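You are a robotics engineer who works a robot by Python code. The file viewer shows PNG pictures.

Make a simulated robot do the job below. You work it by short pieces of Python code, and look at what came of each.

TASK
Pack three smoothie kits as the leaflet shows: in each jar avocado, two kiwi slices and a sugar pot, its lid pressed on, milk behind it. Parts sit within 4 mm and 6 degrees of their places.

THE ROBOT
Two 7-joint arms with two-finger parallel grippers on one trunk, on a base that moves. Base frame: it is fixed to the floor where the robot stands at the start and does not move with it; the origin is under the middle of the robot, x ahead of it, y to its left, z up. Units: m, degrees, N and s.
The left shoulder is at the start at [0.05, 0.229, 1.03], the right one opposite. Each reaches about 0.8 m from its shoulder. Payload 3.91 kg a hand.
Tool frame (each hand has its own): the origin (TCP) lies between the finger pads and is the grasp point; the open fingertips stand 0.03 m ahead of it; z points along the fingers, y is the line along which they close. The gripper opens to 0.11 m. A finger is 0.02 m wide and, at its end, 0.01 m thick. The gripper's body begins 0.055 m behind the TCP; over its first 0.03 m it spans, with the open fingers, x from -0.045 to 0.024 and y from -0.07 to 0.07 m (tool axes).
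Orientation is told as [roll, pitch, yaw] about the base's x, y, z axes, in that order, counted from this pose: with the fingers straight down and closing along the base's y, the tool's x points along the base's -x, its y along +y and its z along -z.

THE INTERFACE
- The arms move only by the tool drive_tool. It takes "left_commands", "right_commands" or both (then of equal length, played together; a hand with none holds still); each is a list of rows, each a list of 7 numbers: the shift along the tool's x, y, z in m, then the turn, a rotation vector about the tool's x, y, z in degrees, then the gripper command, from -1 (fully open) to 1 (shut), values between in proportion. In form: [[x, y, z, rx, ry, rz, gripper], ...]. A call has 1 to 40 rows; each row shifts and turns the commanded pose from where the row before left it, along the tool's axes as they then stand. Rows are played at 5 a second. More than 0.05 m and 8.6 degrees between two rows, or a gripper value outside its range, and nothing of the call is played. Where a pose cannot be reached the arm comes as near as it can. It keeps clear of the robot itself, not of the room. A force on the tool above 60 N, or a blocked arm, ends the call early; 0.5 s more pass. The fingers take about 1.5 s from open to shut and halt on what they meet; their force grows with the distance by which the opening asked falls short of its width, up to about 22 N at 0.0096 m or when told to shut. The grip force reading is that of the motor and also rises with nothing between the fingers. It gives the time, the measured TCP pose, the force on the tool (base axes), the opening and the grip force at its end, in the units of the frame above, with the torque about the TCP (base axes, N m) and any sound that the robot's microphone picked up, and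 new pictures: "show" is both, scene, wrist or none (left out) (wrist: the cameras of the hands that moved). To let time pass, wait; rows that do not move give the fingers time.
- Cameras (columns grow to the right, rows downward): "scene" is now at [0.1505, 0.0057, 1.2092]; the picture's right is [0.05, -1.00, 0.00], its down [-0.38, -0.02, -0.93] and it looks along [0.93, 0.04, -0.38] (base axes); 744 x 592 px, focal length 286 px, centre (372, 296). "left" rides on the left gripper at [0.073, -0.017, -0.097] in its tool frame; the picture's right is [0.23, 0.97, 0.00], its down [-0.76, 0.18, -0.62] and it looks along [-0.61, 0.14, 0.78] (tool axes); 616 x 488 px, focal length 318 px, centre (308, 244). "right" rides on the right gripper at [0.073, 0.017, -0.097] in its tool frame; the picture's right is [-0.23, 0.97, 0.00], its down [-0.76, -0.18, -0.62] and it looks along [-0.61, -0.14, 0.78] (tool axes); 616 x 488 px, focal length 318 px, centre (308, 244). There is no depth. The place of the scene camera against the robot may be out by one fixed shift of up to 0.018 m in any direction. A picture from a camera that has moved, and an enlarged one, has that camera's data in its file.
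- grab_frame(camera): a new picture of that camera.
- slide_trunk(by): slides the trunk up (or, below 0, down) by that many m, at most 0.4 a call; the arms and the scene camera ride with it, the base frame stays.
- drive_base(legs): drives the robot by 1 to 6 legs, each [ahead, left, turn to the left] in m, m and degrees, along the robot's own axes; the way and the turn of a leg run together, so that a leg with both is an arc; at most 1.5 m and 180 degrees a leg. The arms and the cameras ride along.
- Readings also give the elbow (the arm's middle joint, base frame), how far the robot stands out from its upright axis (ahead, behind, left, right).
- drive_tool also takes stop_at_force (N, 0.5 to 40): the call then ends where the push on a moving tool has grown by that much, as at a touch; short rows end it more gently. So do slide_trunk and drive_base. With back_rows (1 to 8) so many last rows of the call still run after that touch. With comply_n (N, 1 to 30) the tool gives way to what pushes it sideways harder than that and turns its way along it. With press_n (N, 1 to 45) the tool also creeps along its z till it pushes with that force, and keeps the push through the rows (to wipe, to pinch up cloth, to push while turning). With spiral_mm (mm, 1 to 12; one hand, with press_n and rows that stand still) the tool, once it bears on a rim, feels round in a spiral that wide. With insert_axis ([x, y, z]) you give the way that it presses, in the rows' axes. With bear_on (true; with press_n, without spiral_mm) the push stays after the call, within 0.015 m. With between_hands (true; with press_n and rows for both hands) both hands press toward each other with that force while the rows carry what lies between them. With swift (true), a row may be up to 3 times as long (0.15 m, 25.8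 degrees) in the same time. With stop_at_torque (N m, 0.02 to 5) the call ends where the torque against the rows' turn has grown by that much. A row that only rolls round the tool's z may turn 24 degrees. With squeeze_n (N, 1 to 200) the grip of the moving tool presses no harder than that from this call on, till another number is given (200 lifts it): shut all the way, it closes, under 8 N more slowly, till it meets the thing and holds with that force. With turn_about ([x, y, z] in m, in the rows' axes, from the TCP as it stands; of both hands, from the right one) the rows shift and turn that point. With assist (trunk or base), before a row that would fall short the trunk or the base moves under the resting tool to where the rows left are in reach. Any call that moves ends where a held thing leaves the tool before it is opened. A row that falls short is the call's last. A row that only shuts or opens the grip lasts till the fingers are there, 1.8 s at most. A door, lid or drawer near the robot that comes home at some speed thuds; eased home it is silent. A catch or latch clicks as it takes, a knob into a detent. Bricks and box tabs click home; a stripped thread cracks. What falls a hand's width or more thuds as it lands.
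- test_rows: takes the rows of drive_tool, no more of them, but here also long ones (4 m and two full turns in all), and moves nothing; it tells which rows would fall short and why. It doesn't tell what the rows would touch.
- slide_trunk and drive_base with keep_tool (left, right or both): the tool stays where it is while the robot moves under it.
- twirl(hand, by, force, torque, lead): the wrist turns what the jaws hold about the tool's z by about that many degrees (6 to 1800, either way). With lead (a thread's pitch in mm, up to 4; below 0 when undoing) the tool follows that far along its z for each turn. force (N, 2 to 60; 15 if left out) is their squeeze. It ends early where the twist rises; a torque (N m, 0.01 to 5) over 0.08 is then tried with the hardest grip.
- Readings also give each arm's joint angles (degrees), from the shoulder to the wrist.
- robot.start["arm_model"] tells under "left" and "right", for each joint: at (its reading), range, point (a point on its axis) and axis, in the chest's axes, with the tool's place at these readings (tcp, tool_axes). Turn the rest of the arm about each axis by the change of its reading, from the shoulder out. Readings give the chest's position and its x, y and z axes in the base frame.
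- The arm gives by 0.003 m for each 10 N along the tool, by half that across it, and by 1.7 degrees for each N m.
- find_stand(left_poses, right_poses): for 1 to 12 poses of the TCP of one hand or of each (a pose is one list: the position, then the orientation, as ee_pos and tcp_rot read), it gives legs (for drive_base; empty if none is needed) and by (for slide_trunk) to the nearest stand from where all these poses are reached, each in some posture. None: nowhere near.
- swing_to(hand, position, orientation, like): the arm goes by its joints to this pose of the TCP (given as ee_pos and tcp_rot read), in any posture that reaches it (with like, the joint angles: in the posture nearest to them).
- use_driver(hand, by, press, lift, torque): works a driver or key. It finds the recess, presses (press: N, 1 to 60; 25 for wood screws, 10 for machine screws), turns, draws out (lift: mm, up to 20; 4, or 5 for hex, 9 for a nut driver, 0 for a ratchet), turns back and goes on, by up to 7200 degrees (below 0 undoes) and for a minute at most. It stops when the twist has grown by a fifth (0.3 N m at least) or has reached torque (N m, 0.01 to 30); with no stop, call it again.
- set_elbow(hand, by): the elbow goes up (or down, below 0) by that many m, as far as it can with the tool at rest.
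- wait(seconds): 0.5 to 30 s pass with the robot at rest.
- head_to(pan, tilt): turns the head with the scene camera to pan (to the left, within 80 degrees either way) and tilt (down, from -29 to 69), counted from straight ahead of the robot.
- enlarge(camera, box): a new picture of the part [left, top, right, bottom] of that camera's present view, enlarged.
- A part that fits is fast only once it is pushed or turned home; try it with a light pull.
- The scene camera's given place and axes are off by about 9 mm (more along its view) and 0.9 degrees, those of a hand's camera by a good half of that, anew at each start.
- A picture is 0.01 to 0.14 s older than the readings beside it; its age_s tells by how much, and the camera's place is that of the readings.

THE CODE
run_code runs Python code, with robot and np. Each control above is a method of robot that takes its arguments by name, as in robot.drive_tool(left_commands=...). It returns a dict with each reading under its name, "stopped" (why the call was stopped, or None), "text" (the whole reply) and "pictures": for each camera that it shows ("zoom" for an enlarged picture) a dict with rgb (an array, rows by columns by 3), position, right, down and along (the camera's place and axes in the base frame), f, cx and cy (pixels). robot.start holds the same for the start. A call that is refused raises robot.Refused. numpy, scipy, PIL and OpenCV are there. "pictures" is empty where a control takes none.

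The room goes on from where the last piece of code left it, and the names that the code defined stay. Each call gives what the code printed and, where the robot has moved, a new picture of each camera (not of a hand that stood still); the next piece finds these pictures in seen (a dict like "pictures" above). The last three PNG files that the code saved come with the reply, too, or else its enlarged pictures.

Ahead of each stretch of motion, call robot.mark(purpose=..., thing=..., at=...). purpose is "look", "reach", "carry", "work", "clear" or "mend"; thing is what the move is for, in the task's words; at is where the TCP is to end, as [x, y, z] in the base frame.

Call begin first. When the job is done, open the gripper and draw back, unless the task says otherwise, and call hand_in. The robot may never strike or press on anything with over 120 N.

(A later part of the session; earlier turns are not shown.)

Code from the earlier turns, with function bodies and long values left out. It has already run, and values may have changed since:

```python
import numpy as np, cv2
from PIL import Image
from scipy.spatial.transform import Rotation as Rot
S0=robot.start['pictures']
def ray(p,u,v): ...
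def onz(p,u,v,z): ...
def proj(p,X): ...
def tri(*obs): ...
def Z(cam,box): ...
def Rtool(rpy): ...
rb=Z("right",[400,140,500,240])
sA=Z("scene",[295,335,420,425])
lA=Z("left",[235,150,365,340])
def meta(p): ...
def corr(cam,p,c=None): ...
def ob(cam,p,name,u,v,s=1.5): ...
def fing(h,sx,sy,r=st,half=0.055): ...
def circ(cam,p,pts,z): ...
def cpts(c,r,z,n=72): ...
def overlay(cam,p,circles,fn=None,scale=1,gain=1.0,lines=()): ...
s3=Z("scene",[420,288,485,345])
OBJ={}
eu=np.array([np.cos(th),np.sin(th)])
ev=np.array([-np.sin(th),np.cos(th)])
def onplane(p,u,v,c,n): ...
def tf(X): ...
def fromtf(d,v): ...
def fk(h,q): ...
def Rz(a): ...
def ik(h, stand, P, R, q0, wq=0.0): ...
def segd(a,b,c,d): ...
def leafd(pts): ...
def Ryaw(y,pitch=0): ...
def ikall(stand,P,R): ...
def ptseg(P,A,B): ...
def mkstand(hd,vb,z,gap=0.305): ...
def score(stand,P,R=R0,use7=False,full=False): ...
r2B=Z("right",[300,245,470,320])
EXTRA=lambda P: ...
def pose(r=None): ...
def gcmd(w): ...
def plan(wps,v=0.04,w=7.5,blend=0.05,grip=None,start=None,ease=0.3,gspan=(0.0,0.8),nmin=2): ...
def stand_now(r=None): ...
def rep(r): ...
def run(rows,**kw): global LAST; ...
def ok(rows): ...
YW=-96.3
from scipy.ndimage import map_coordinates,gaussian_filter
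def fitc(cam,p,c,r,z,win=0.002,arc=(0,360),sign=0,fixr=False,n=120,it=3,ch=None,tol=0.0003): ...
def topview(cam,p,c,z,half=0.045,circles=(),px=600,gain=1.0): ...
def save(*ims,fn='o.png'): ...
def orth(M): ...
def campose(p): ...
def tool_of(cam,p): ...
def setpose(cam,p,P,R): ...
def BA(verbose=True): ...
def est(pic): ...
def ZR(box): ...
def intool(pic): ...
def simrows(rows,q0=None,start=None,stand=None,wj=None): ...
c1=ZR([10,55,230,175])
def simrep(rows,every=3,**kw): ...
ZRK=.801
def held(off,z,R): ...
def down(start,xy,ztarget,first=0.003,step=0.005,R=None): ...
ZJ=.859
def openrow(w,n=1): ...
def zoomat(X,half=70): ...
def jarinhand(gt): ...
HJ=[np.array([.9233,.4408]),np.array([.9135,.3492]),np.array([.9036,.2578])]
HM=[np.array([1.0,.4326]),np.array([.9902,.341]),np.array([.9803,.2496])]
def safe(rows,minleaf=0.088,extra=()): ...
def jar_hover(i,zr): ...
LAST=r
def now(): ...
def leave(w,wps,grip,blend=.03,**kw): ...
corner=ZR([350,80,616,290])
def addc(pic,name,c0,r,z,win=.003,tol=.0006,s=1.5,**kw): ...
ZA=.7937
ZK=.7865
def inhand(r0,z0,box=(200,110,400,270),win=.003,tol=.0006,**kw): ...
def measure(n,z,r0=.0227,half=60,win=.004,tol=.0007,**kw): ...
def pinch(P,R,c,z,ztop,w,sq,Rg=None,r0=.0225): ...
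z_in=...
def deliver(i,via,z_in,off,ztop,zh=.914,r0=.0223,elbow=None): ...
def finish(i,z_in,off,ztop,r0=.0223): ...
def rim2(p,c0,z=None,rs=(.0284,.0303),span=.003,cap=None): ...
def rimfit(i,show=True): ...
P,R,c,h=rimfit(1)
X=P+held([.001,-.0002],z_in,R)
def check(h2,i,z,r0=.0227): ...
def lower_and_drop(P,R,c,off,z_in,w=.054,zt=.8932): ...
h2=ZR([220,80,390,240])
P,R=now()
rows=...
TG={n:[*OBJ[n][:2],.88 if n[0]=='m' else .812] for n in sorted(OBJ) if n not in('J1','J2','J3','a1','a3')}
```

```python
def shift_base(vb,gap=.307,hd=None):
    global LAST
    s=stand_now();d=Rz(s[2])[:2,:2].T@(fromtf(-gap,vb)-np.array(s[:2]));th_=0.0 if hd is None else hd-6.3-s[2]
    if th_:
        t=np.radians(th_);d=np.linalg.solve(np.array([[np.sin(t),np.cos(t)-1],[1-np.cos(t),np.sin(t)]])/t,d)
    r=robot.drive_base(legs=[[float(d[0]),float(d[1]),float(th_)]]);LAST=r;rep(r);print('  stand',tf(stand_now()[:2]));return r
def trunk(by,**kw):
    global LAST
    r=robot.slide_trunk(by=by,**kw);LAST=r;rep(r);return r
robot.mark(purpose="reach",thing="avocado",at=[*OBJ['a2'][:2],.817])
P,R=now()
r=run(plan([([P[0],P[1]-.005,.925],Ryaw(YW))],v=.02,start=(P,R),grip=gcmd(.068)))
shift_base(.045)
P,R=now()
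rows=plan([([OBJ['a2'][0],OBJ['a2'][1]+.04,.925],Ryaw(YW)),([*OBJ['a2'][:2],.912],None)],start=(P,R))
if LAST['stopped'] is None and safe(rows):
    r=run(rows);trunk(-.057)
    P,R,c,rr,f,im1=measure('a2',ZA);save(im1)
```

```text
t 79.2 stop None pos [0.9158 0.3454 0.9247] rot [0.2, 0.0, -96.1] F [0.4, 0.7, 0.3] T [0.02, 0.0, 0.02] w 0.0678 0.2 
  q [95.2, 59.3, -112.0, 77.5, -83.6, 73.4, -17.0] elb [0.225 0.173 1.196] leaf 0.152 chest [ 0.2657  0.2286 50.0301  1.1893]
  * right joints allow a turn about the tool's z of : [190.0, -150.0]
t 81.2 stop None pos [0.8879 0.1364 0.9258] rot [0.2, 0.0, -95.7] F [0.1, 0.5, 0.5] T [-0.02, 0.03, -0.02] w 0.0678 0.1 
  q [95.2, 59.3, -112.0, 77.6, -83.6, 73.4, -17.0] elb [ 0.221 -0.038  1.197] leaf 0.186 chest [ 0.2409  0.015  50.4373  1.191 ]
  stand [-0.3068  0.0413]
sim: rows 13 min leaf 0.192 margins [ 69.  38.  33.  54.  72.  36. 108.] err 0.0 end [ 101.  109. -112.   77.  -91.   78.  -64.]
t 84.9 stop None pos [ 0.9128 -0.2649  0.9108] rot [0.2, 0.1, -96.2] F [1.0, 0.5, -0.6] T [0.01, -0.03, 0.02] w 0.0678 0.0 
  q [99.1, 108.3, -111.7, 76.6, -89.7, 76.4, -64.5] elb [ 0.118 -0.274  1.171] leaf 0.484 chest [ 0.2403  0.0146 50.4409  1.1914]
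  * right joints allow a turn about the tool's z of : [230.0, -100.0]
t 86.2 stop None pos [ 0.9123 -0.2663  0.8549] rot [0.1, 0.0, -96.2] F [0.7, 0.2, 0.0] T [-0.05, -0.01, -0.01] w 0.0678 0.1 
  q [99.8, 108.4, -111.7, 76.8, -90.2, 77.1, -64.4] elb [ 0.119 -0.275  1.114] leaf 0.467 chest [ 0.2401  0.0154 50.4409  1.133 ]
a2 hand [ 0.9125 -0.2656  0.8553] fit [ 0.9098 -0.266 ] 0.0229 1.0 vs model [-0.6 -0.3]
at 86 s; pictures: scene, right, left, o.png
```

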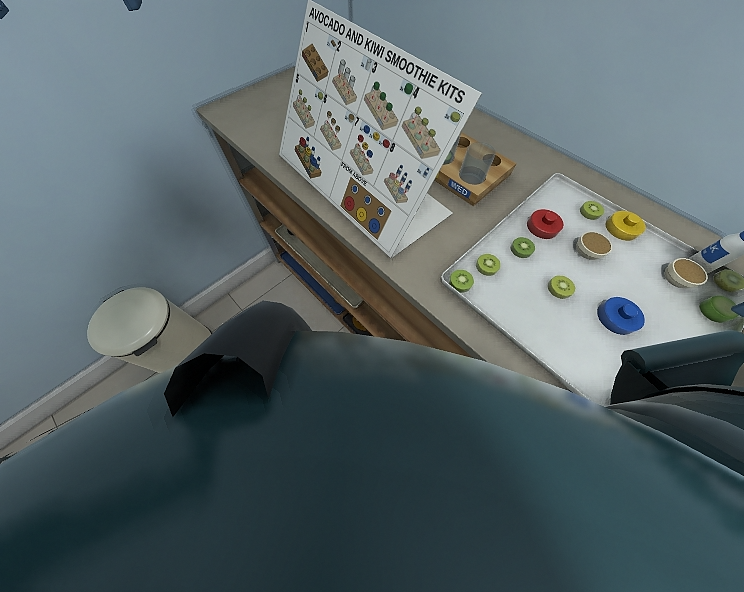

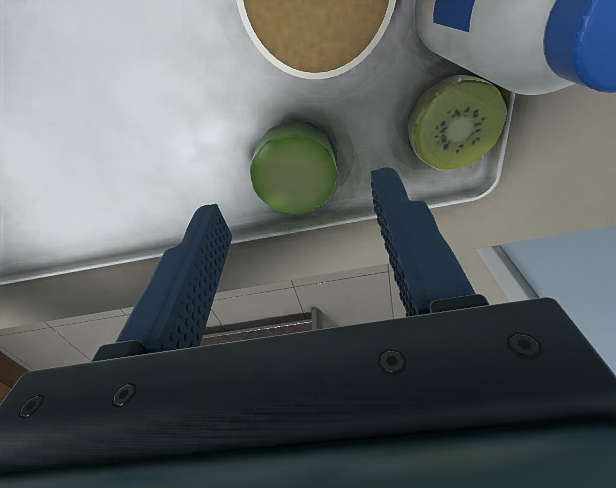

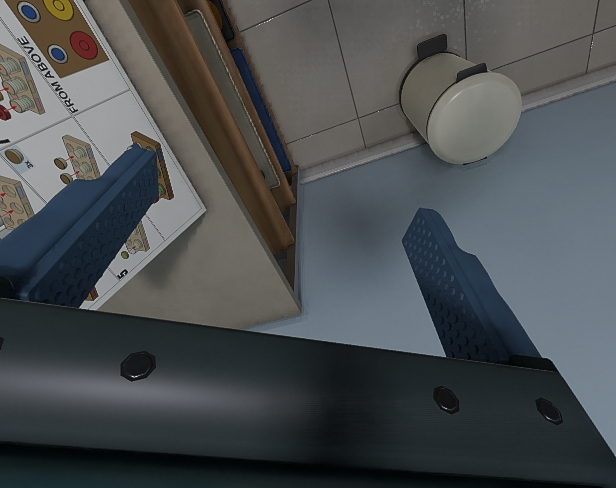

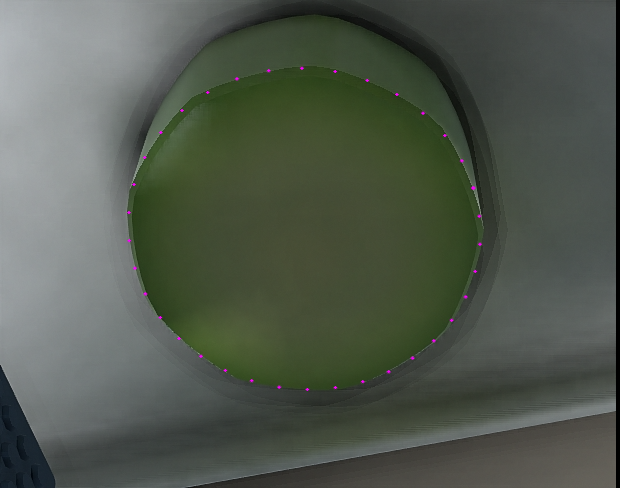

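```python
k6pic=ZR([370,30,590,230])
P,R,off,z_in,im2=pinch(P,R,c,ZA+.022,ZA,.060,6)
if .043<LAST['right_grip_width']<.046:
    h2=deliver(2,[([P[0]-.003,P[1]+.008,.89],Ryaw(YW)),([.90,.15,.925],None)],z_in,off,.8035)
save(topview('right',k6pic,OBJ['k6'],.786,half=.06,circles=[(OBJ['k6'],.0225),(OBJ['m3'],.02),(OBJ['k6'],.035),(OBJ['k6'],.045)],gain=1.3,px=720),k6pic['rgb'],fn='o2.png')
```

```text
t 89.1 stop None pos [ 0.9121 -0.2655  0.8156] rot [0.1, -0.1, -96.2] F [0.4, 0.6, 0.2] T [-0.02, -0.01, 0.02] w 0.0445 5.3 
  q [98.4, 106.0, -119.5, 74.3, -86.4, 68.8, -65.0] elb [ 0.128 -0.262  1.113] leaf 0.466 chest [ 0.2402  0.0155 50.4409  1.133 ]
  * right joints allow a turn about the tool's z of : [230.0, -100.0]
in hand -0.021929093701066216 [ 0.0006 -0.0004] 0.02255 0.99
sim: rows 18 min leaf 0.129 margins [ 71.  38.  30.  44.  72.  31. 107.] err 0.0001 end [  90.   35. -103.   46.  -81.   81.  -23.]
t 92.8 stop None pos [0.9036 0.2577 0.9132] rot [-0.3, 0.0, -96.3] F [-0.8, 0.8, -0.5] T [0.0, 0.02, 0.02] w 0.044 3.3 
  q [92.5, 35.5, -103.6, 46.9, -79.9, 82.6, -22.7] elb [0.194 0.087 1.14 ] leaf 0.139 chest [ 0.2403  0.0153 50.4373  1.1325]
  * right joints allow a turn about the tool's z of : [190.0, -150.0]
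[0.9037 0.2579 0.9134] rim [0.9047 0.259 ] 0.39
in hand now [ 0.0006 -0.0005] 0.022523106359826607 0.99
t 94.2 stop None pos [0.9045 0.2593 0.894 ] rot [-0.1, 0.2, -96.3] F [-0.3, -0.4, -0.4] T [0.0, 0.01, -0.03] w 0.044 3.7 
  q [90.3, 34.7, -103.5, 45.6, -80.2, 80.6, -23.2] elb [0.192 0.09  1.13 ] leaf 0.13 chest [ 0.2402  0.0155 50.4409  1.1325]
  * right joints allow a turn about the tool's z of : [190.0, -150.0]
rim (array([0.9027, 0.2564]), 0.0303, np.float64(0.37)) piece [0.9036 0.2592 0.8723] off mm [0.8 2.7] z 0.8942201560003777
at 94 s; pictures: scene, right, o.png, o2.png
```

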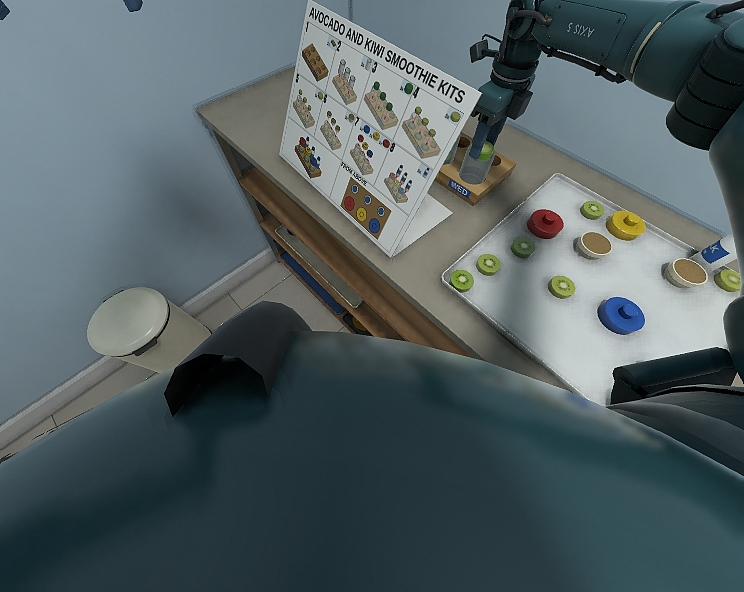

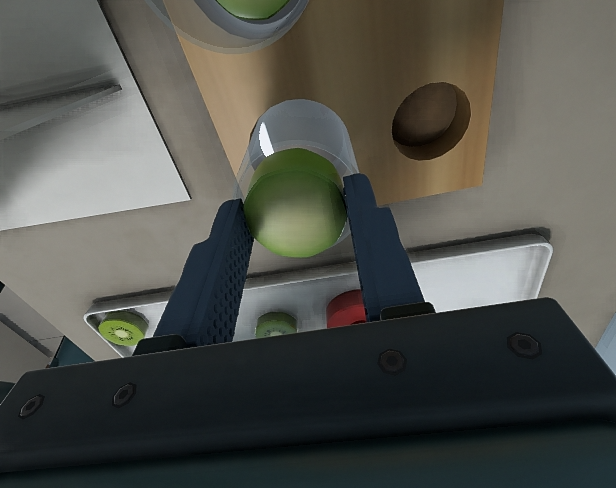

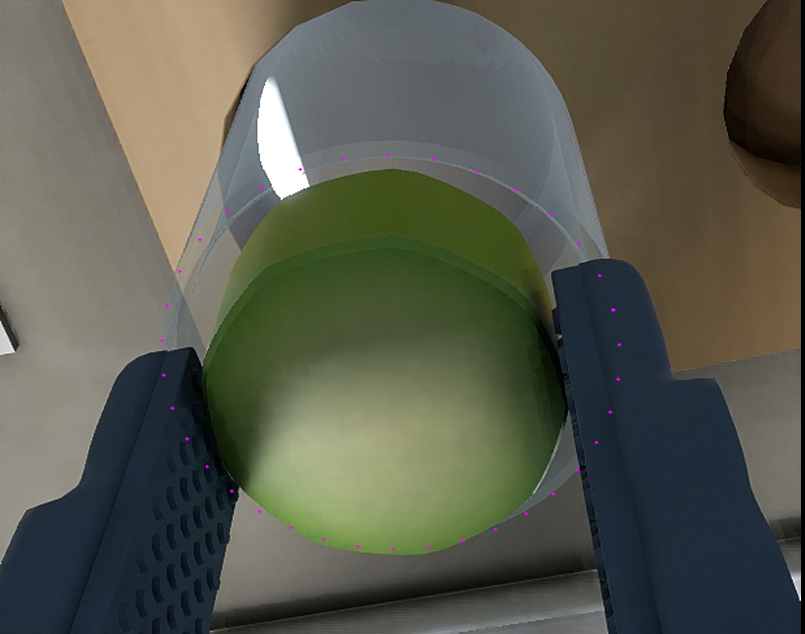

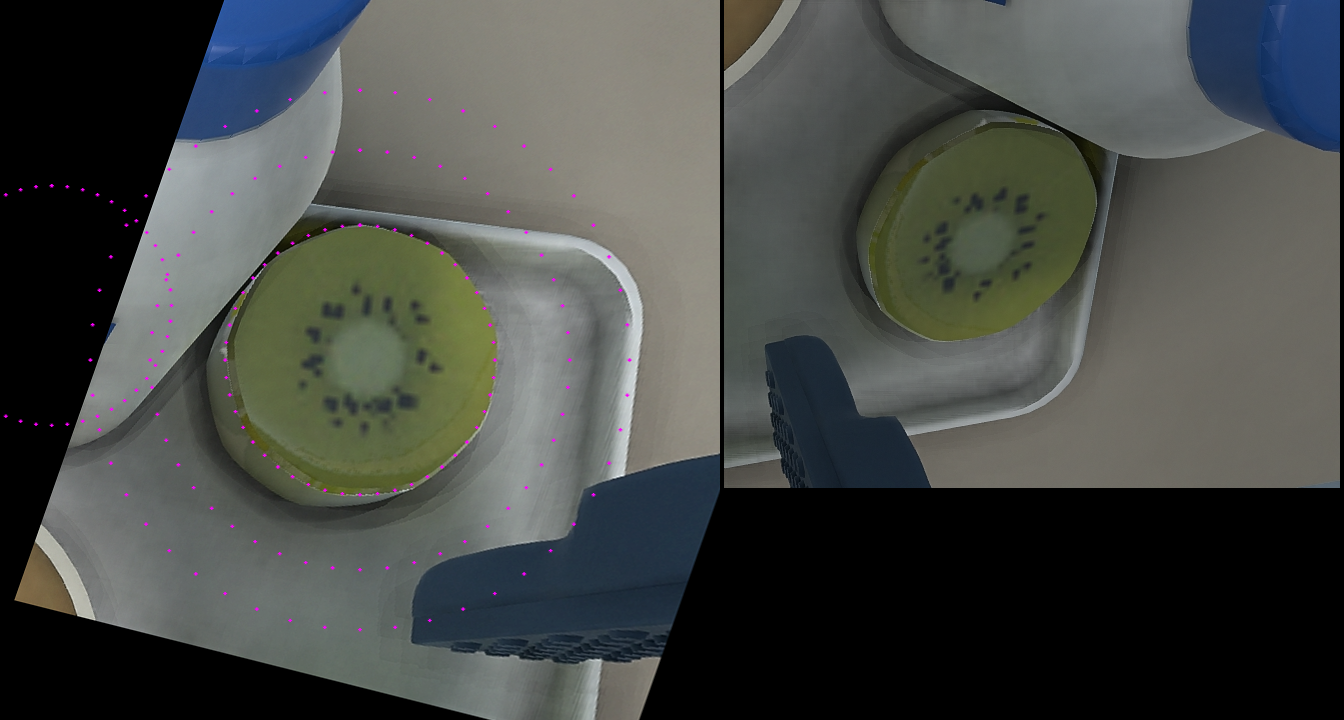

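```python
h=ZR([200,100,400,280]);P,R=est(h);c2=rim2(h,HJ[2]+[.0004,.0008],span=.001);X=P+held([.0006,-.0004],z_in,R);print(c2,(X[:2]-c2[0])*1000)
if np.linalg.norm(X[:2]-c2[0])<.0015:
    r=run(openrow(.054)*2);h2=ZR([220,80,390,240]);save(np.clip(h2['rgb']*1.3,0,255).astype(np.uint8),check(h2,2,.8035))
for z in(.778,.782,.786):
    print(z,'k6pic',tf(onz(corr('right',k6pic),394,155,z)),tf(onz(corr('right',k6pic),362,335,z)),'corner',tf(onz(corr('right',corner),476,5,z)),tf(onz(corr('right',corner),394,345,z)),'scene',tf(onz(corr('scene',s3),400,301,z)),tf(onz(corr('scene',s3),570,311,z)))
print(tf(OBJ['k6']),tf(OBJ['m3']),tf(OBJ['k1']))
sk1=Z("scene",[432,255,492,303]);sk6=Z("scene",[684,240,744,300]);save(sk1['rgb'],sk6['rgb'],fn='o2.png')
```

```text
(array([0.9035, 0.2579]), 0.0303, np.float64(0.36)) [0.2053 1.222 ]
t 95.0 stop None pos [0.9045 0.2594 0.8939] rot [-0.1, 0.2, -96.3] F [-0.9, 0.2, 0.7] T [-0.03, 0.01, 0.03] w 0.0541 0.0 
  q [90.3, 34.7, -103.5, 45.5, -80.2, 80.6, -23.3] elb [0.192 0.093 1.13 ] leaf 0.13 chest [ 0.2402  0.0155 50.4409  1.1325]
  * left_mean force : [0.38, 0.13, -0.06]
  * right_mean force : [0.32, 0.32, 0.26]
  * right joints allow a turn about the tool's z of : [190.0, -150.0]
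z 0.8015 piece-jar mm [-0.4  0. ] piece-hole [-0.5 -0.1] 0.0229 0.98
z 0.8035 piece-jar mm [-0.1  0.8] piece-hole [-0.1  0.6] 0.0227 0.99
z 0.8055 piece-jar mm [0.2 1.6] piece-hole [0.2 1.4] 0.0225 0.98
0.778 k6pic [ 0.5053 -0.1527  0.778 ] [ 0.5048 -0.1931  0.778 ] corner [ 0.5064 -0.0756  0.778 ] [ 0.5047 -0.1952  0.778 ] scene [ 0.5159 -0.1407  0.778 ] [ 0.5164 -0.1952  0.778 ]
0.782 k6pic [ 0.5032 -0.1512  0.782 ] [ 0.5027 -0.1907  0.782 ] corner [ 0.5038 -0.0741  0.782 ] [ 0.5022 -0.1916  0.782 ] scene [ 0.5078 -0.1393  0.782 ] [ 0.5082 -0.1933  0.782 ]
0.786 k6pic [ 0.501  -0.1498  0.786 ] [ 0.5005 -0.1882  0.786 ] corner [ 0.5012 -0.0726  0.786 ] [ 0.4997 -0.188   0.786 ] scene [ 0.4996 -0.1379  0.786 ] [ 0.5    -0.1914  0.786 ]
[ 0.476  -0.1606  0.7865] [ 0.4794 -0.1084  0.8721] [0.0962 0.2022 0.7864]
at 95 s; pictures: scene, right, o.png, o2.png
```

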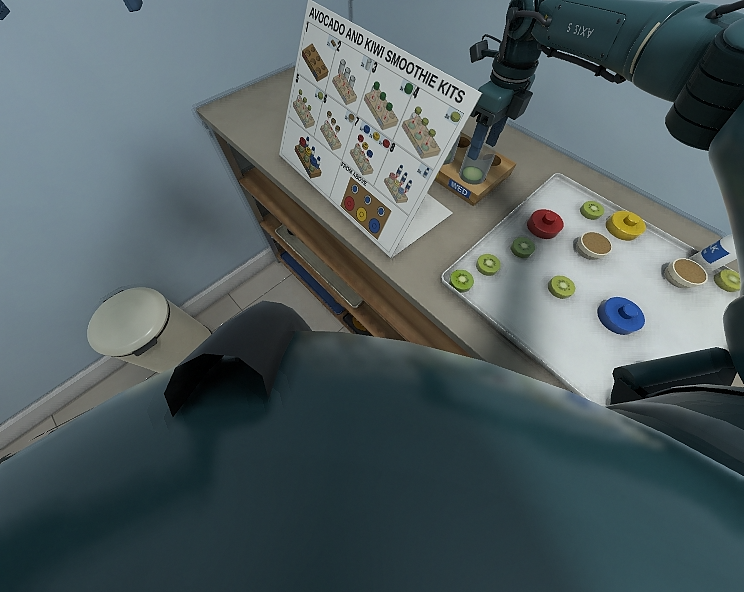

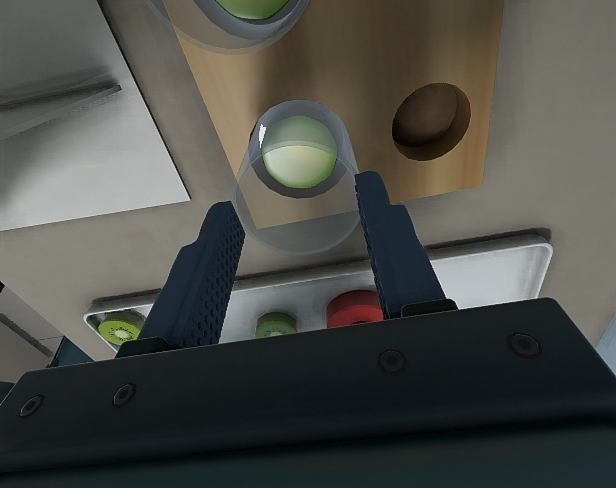

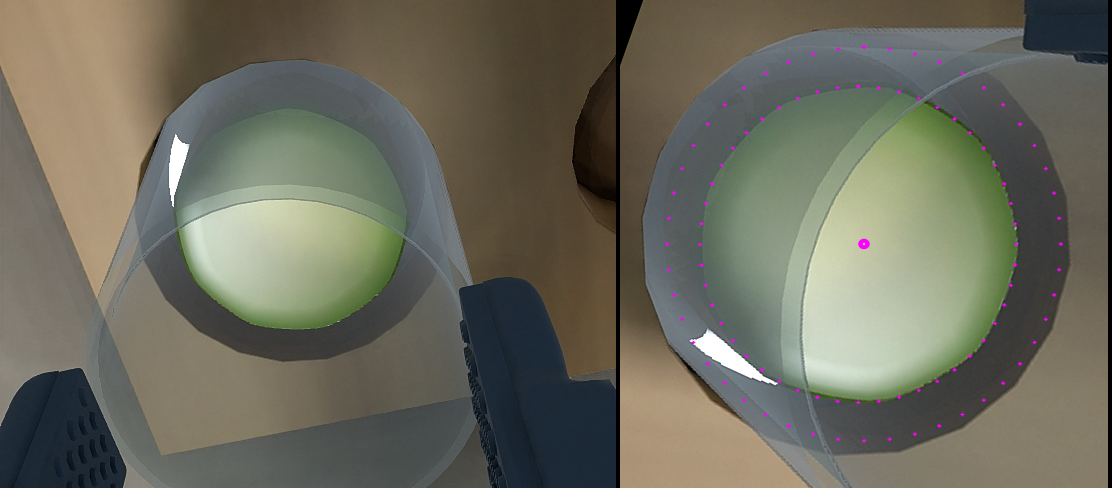

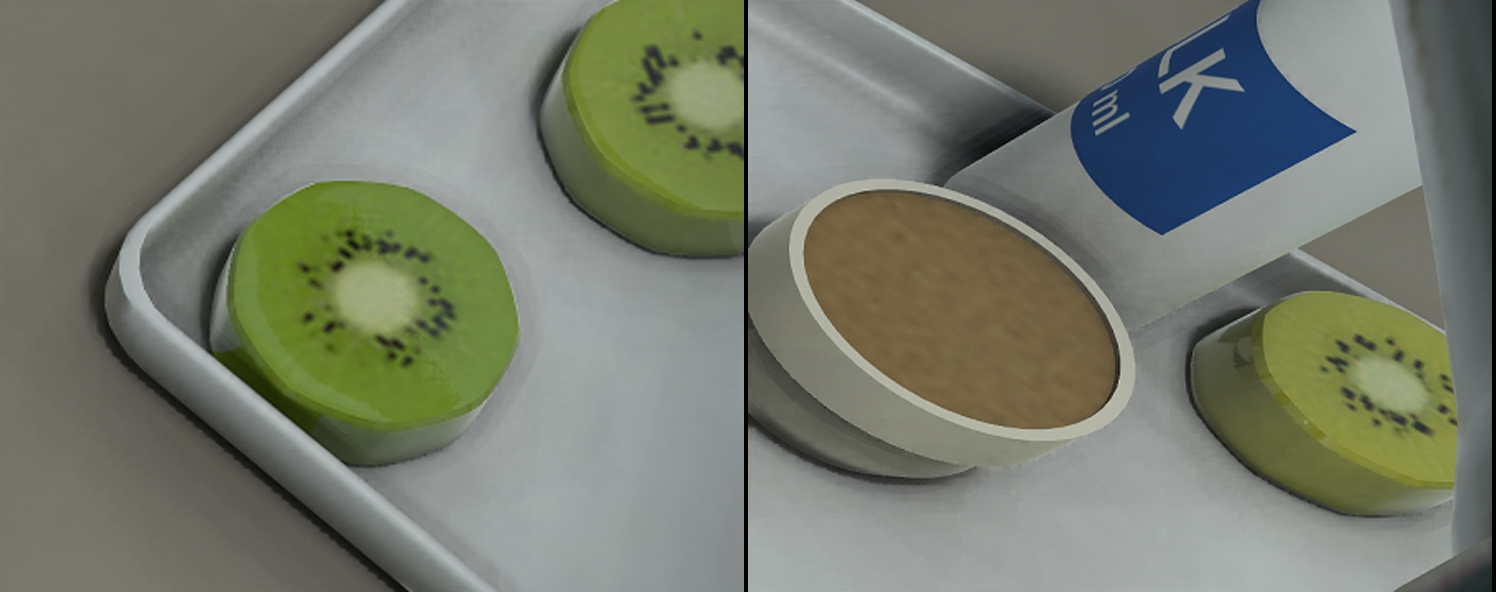

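```python
def tv2(cam,p,c,z,half=.05,px=500,gain=1.2,circles=(),polys=()):
    """rectified view in table axes: up = depth, left = +v; ticks every 10 mm"""
    q=corr(cam,p);s=np.linspace(half,-half,px);XY=np.array(c[:2])+s[:,None,None]*eu+s[None,:,None]*ev
    uv=proj(q,np.concatenate([XY,np.full((px,px,1),z)],2))-.5
    im=cv2.remap(p['rgb'],uv[...,0].astype(np.float32),uv[...,1].astype(np.float32),cv2.INTER_CUBIC);im=np.clip(im*float(gain),0,255).astype(np.uint8)
    f=lambda a:(int((half-(a[:2]-c[:2])@ev)/2/half*(px-1)*16),int((half-(a[:2]-c[:2])@eu)/2/half*(px-1)*16))
    for a in np.arange(-.1,.101,.01):
        for b in np.arange(-.1,.101,.01): cv2.circle(im,f(np.array(c[:2])+a*eu+b*ev),12,(255,0,0),-1,cv2.LINE_AA,4)
    for cc,r_ in circles:
        for a in cpts(cc,r_,z,48): cv2.circle(im,f(a),16,(255,0,255),-1,cv2.LINE_AA,4)
    for pl in polys: cv2.polylines(im,[np.array([f(np.array(a)) for a in pl],np.int32)],True,(0,255,255),1,cv2.LINE_AA,4)
    return im
rowsim=[np.hstack([tv2(cm,p_,OBJ['k1'],z) for cm,p_ in(('right',c1),('scene',sk1),('left',lA),('scene',sA))]) for z in(.780,.785)]
Image.fromarray(np.vstack(rowsim)).save('o.png')
rowsim=[np.hstack([tv2(cm,p_,OBJ['k6'],z) for cm,p_ in(('right',k6pic),('right',corner),('scene',s3),('right',r2B))]) for z in(.780,.785)]
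Image.fromarray(np.vstack(rowsim)).save('o2.png')
```

```text
at 95 s; pictures: o.png, o2.png
```

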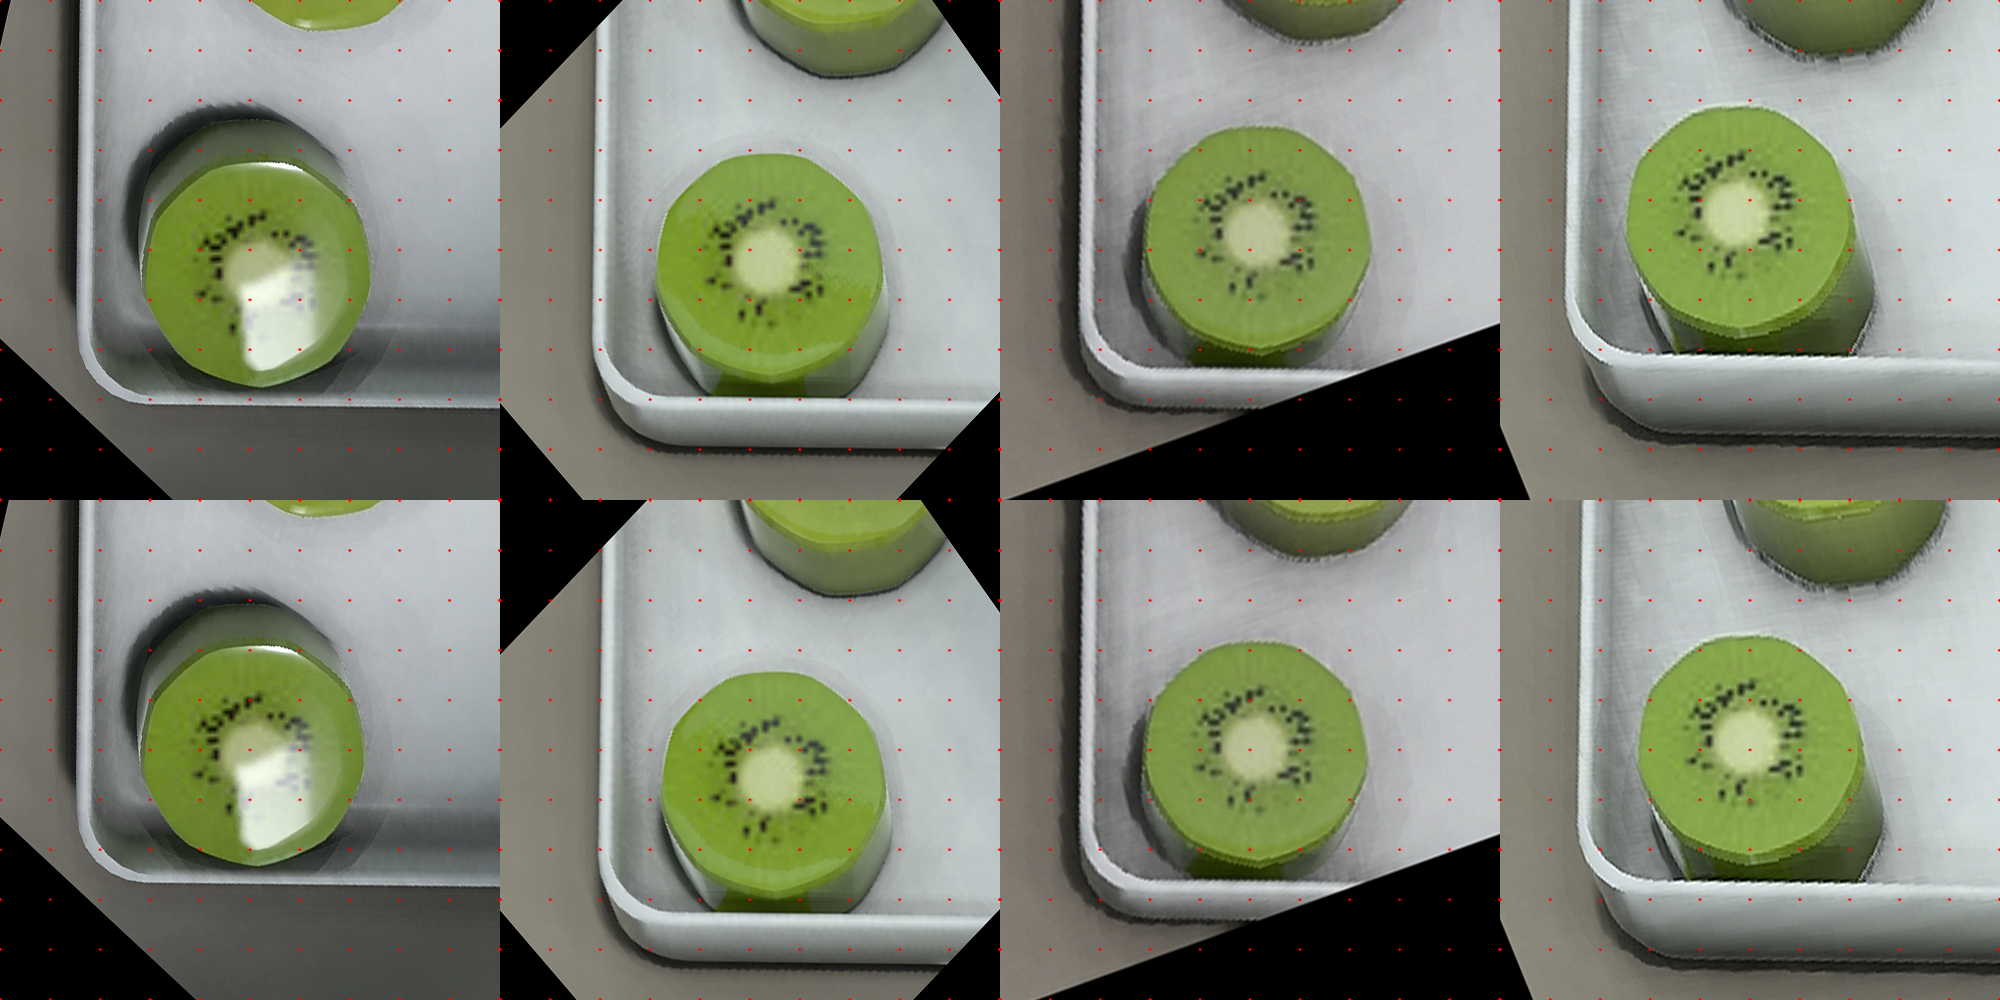

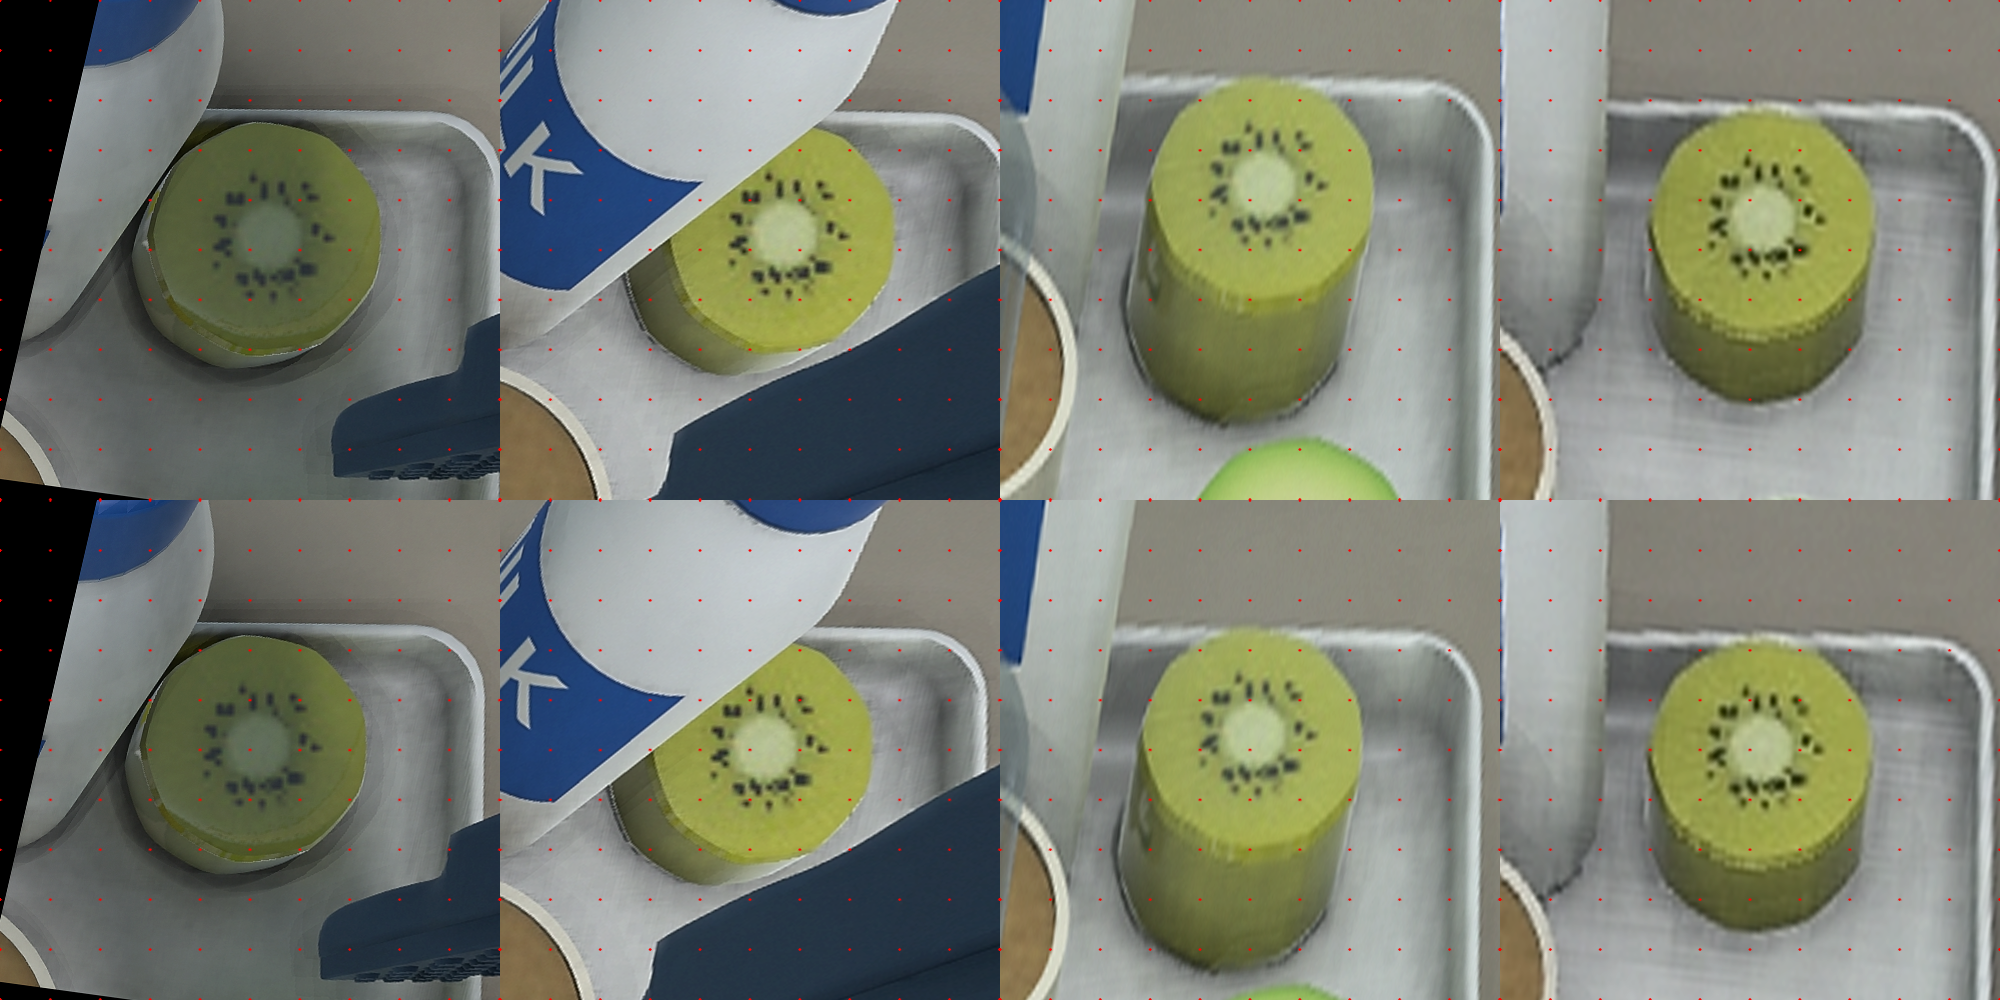

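```python
def onx(p,u,v,x):
    o,d=ray(p,u,v);return o+d*(x-o[0])/d[0]
q=corr('right',setpose('right',meta(rb),np.zeros(3),np.eye(3)))
for nm,(u,v) in dict(padtip=(831-616,577-488),tip=(875-616,568-488),round=(920-616,590-488),mid=(975-616,650-488),step0=(1030-616,720-488),step1=(1117-616,723-488),up=(1200-616,800-488)).items():
    print(nm,[(onx(q,u,v,x)-[0,.055,0]).round(4)[1:].tolist() for x in(.01,.007)])
q=corr('right',setpose('right',meta(S0['right']),np.zeros(3),np.eye(3)))
for uv in((25,371),(300,330),(548,297),(525,288),(583,282)): print('housing',uv,onz(q,*uv,-.055),onz(q,*uv,-.045))
def fingers(cxy,Rg,w,s):
    """outlines of both fingertips and upper fingers, for a piece at cxy that is s along tool x"""
    T=np.array(cxy[:2])-Rg[:2,0]/np.linalg.norm(Rg[:2,0])*s;ex=Rg[:2,0]/np.linalg.norm(Rg[:2,0]);ey=Rg[:2,1];out=[]
    for sg in(1,-1):
        for t in(.010,.017): out.append([T+ex*a+ey*sg*(w/2+b) for a,b in((.01,0),(.01,t),(-.01,t),(-.01,0))])
    return out
R6=Ryaw(-6.3+29-180);R1=Ryaw(-6.3-39)
c6=OBJ['k6'][:2]+np.array([.0003,-.0005]);c1_=OBJ['k1'][:2]
save(tv2('right',k6pic,OBJ['k6'],.785,half=.08,px=800,circles=[(OBJ['m3'],.0205),(OBJ['m3'],.014)],polys=fingers(c6,R6,.050,.0065)),tv2('left',lA,OBJ['k1'],.785,px=800,polys=fingers(c1_,R1,.049,.007)))
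```

```text
padtip [[0.0035, 0.0295], [0.0052, 0.0353]]
tip [[0.007, 0.0295], [0.0089, 0.0352]]
round [[0.0089, 0.0243], [0.0109, 0.0298]]
mid [[0.0092, 0.0136], [0.0112, 0.0186]]
step0 [[0.0091, 0.0031], [0.0111, 0.0076]]
step1 [[0.0138, 0.0007], [0.016, 0.0051]]
up [[0.0144, -0.0093], [0.0167, -0.0054]]
housing (25, 371) [ 0.0235 -0.0532 -0.055 ] [ 0.0101 -0.0735 -0.045 ]
housing (300, 330) [ 0.0241  0.0092 -0.055 ] [ 0.0108  0.0057 -0.045 ]
housing (548, 297) [ 0.0235  0.0533 -0.055 ] [ 0.01    0.0616 -0.045 ]
housing (525, 288) [ 0.0268  0.0489 -0.055 ] [ 0.0142  0.0562 -0.045 ]
housing (583, 282) [ 0.0261  0.058  -0.055 ] [ 0.0134  0.0677 -0.045 ]
at 95 s; pictures: o.png
```

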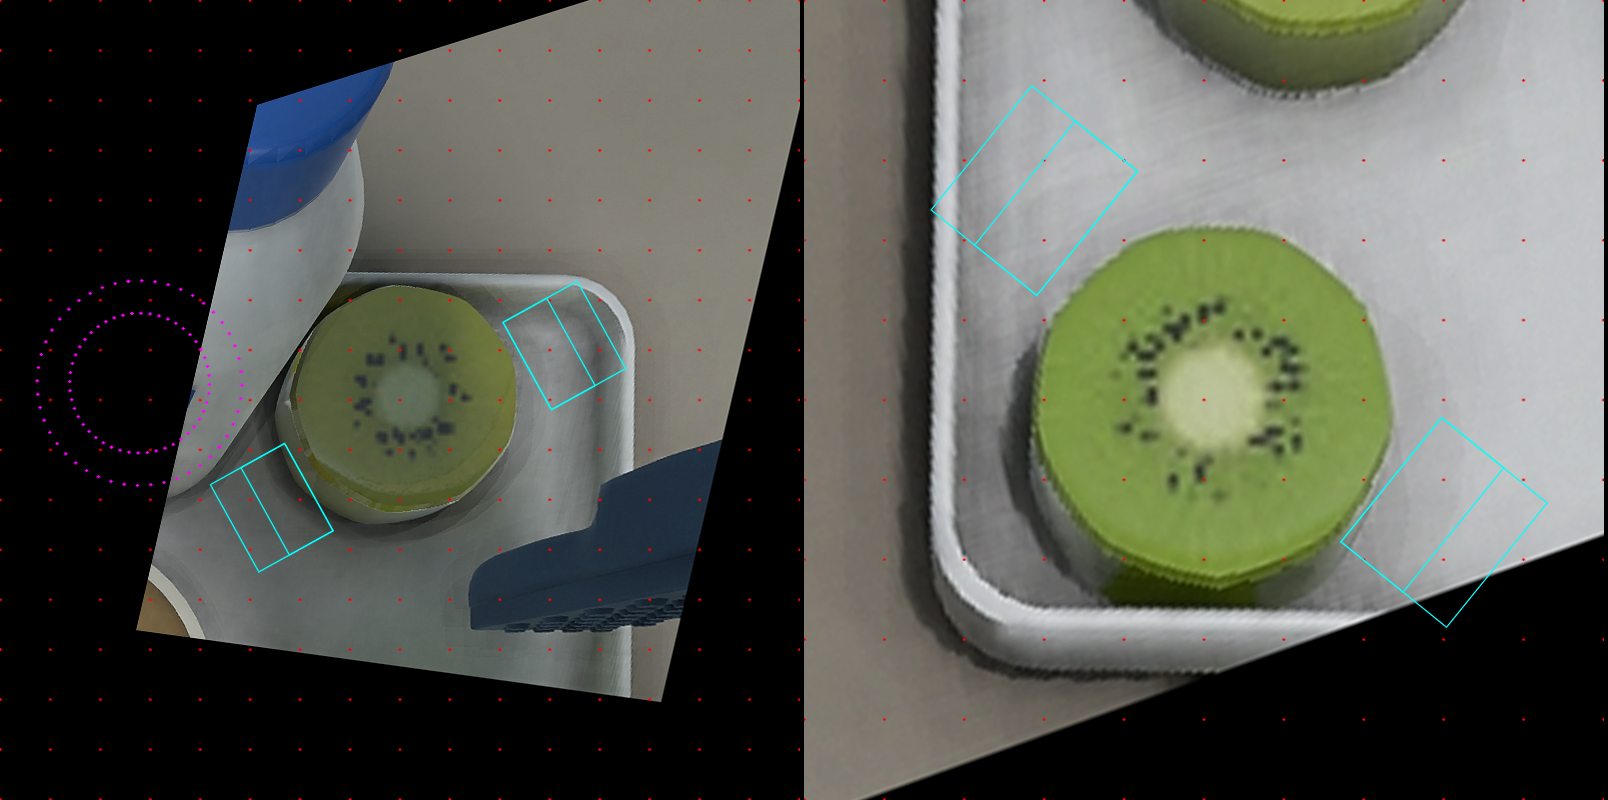

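```python
THING="kiwi slice"
R6l=R6@Rot.from_euler('y',6,degrees=True).as_matrix();ex6=R6[:2,0];ey6=R6[:2,1]
T6=c6-ex6*(.0065+.0031);S6=T6-.016*ex6
P,R=now()
rows=plan([([P[0],P[1]-.005,.92],Ryaw(YW)),([*(S6+[-.01,.02]),.922],R6l),([*S6,.845],None)],blend=.03,start=(P,R),grip=gcmd(.052))
robot.mark(purpose="reach",thing=THING,at=[*T6,.81])
if safe(rows,extra=[[.016,0,.035,0,0,0,0]]):
    r=run(rows)
    P,R,c,rr,f,im1=measure('k6',ZK-.0005,r0=.0224,half=75)
    j=ZR([150,20,450,260]);save(im1,tv2('right',j,c,.785,half=.06,px=700,circles=[(c,rr),(OBJ['m3'],.0205)],polys=fingers(c,R6,.050,.0065)))
```

```text
sim: rows 19 min leaf 0.135 margins [ 66.  44.  13.  45.  72.  32. 149.] err 0.0001 end [  99.   90. -134.   47.  -62.   59.  -22.]
t 99.1 stop None pos [ 0.9743 -0.283   0.8478] rot [0.1, 5.6, -157.3] F [-0.9, 0.3, 0.7] T [0.03, 0.0, 0.0] w 0.053 0.0 
  q [97.7, 98.5, -116.9, 57.3, -78.9, 67.8, -15.2] elb [ 0.155 -0.237  1.12 ] leaf 0.467 chest [ 0.2402  0.0155 50.4409  1.1332]
  * right joints allow a turn about the tool's z of : [180.0, -150.0]
k6 hand [ 0.9744 -0.2828  0.848 ] fit [ 0.9974 -0.272 ] 0.0227 0.98 vs model [ 0.6 -0.4]
at 99 s; pictures: scene, right, o.png
```

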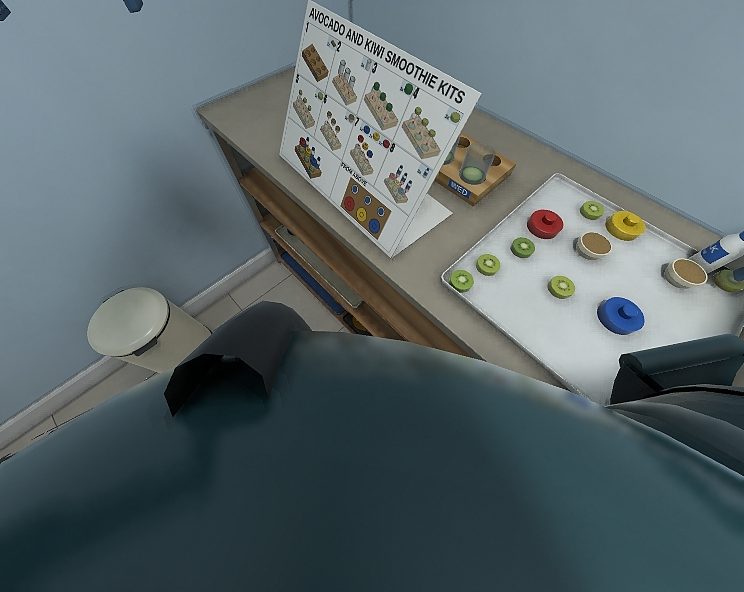

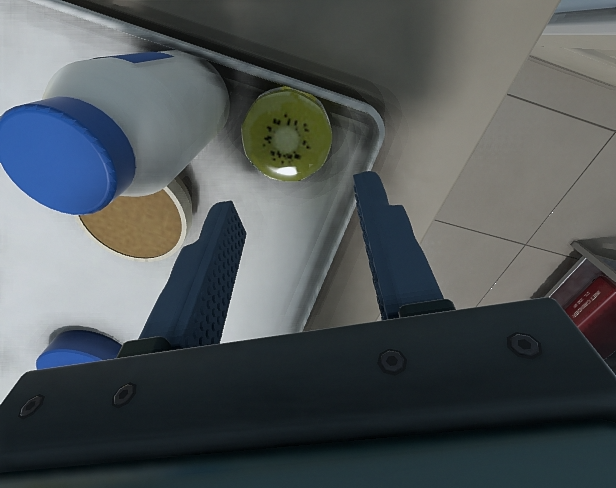

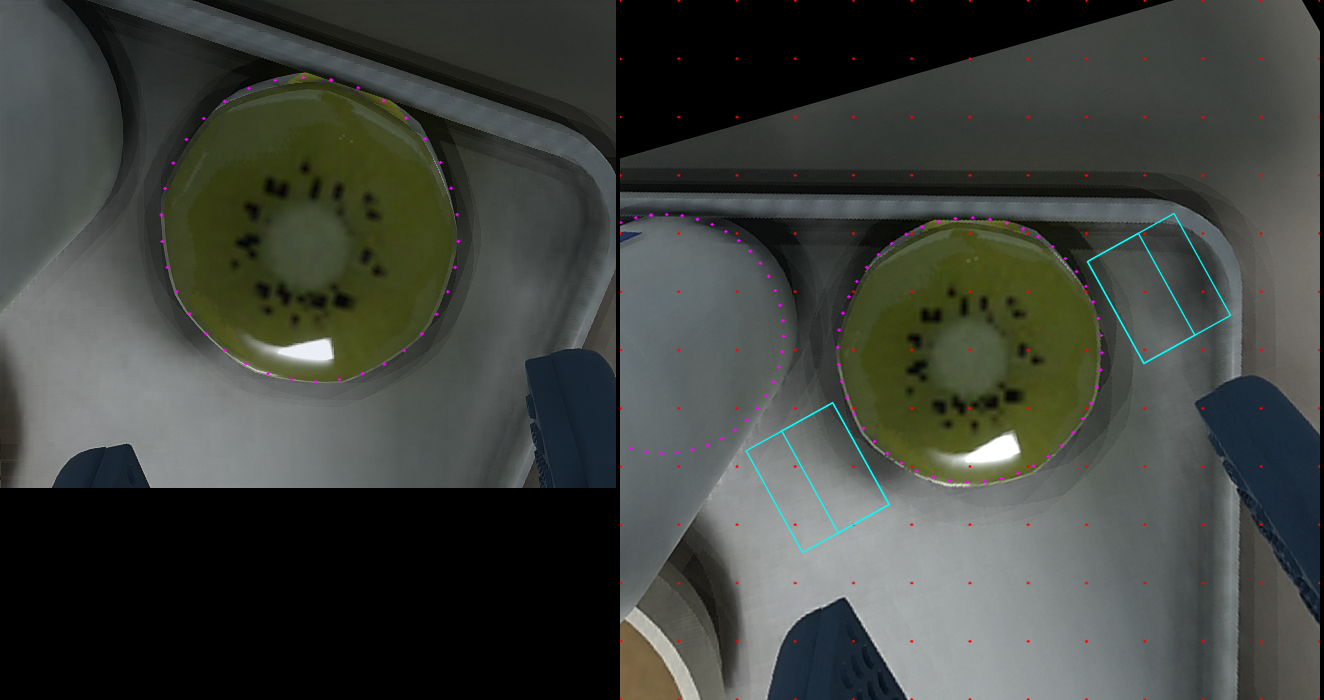

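```python
c6=c-.0009*eu;T6=c6-ex6*(.0063+.0031)-held([0,-.0004],0,R6)[:2]
r=run(plan([([*T6,.8235],R6l)],v=.012,start=(P,R)),stop_at_force=3)
j=ZR([170,70,430,290]);P,R=est(j)
c,rr,f=fitc('right',j,c6,.0224,ZK-.0005,win=.003,tol=.0007);print(P,c,rr,f,'in tool',R.T@(np.r_[c,ZK]-P))
tipc=P+R@[0,0,.03];print('tip centre to piece along x,y',(c-tipc[:2])@ex6,(c-tipc[:2])@ey6)
save(np.clip(j['rgb']*1.4,0,255).astype(np.uint8),tv2('right',j,c,.785,half=.06,px=700,circles=[(c,rr)],polys=fingers(tipc[:2],R6,LAST['right_grip_width'],0),gain=1.4))
```

```text
t 100.8 stop None pos [ 0.9894 -0.2752  0.8205] rot [0.0, 6.2, -157.4] F [0.2, 0.1, 0.2] T [0.01, 0.01, 0.0] w 0.053 0.0 
  q [94.3, 92.0, -124.9, 50.0, -67.1, 61.2, -19.3] elb [ 0.175 -0.207  1.119] leaf 0.466 chest [ 0.2403  0.0155 50.4409  1.1332]
  * right joints allow a turn about the tool's z of : [190.0, -150.0]
[ 0.9895 -0.2751  0.8209] [ 0.9996 -0.2717] 0.02241839850173627 0.8 in tool [0.0068 0.0008 0.0353]
tip centre to piece along x,y 0.007334969942716873 0.000797288296366991
at 101 s; pictures: scene, right, o.png
```

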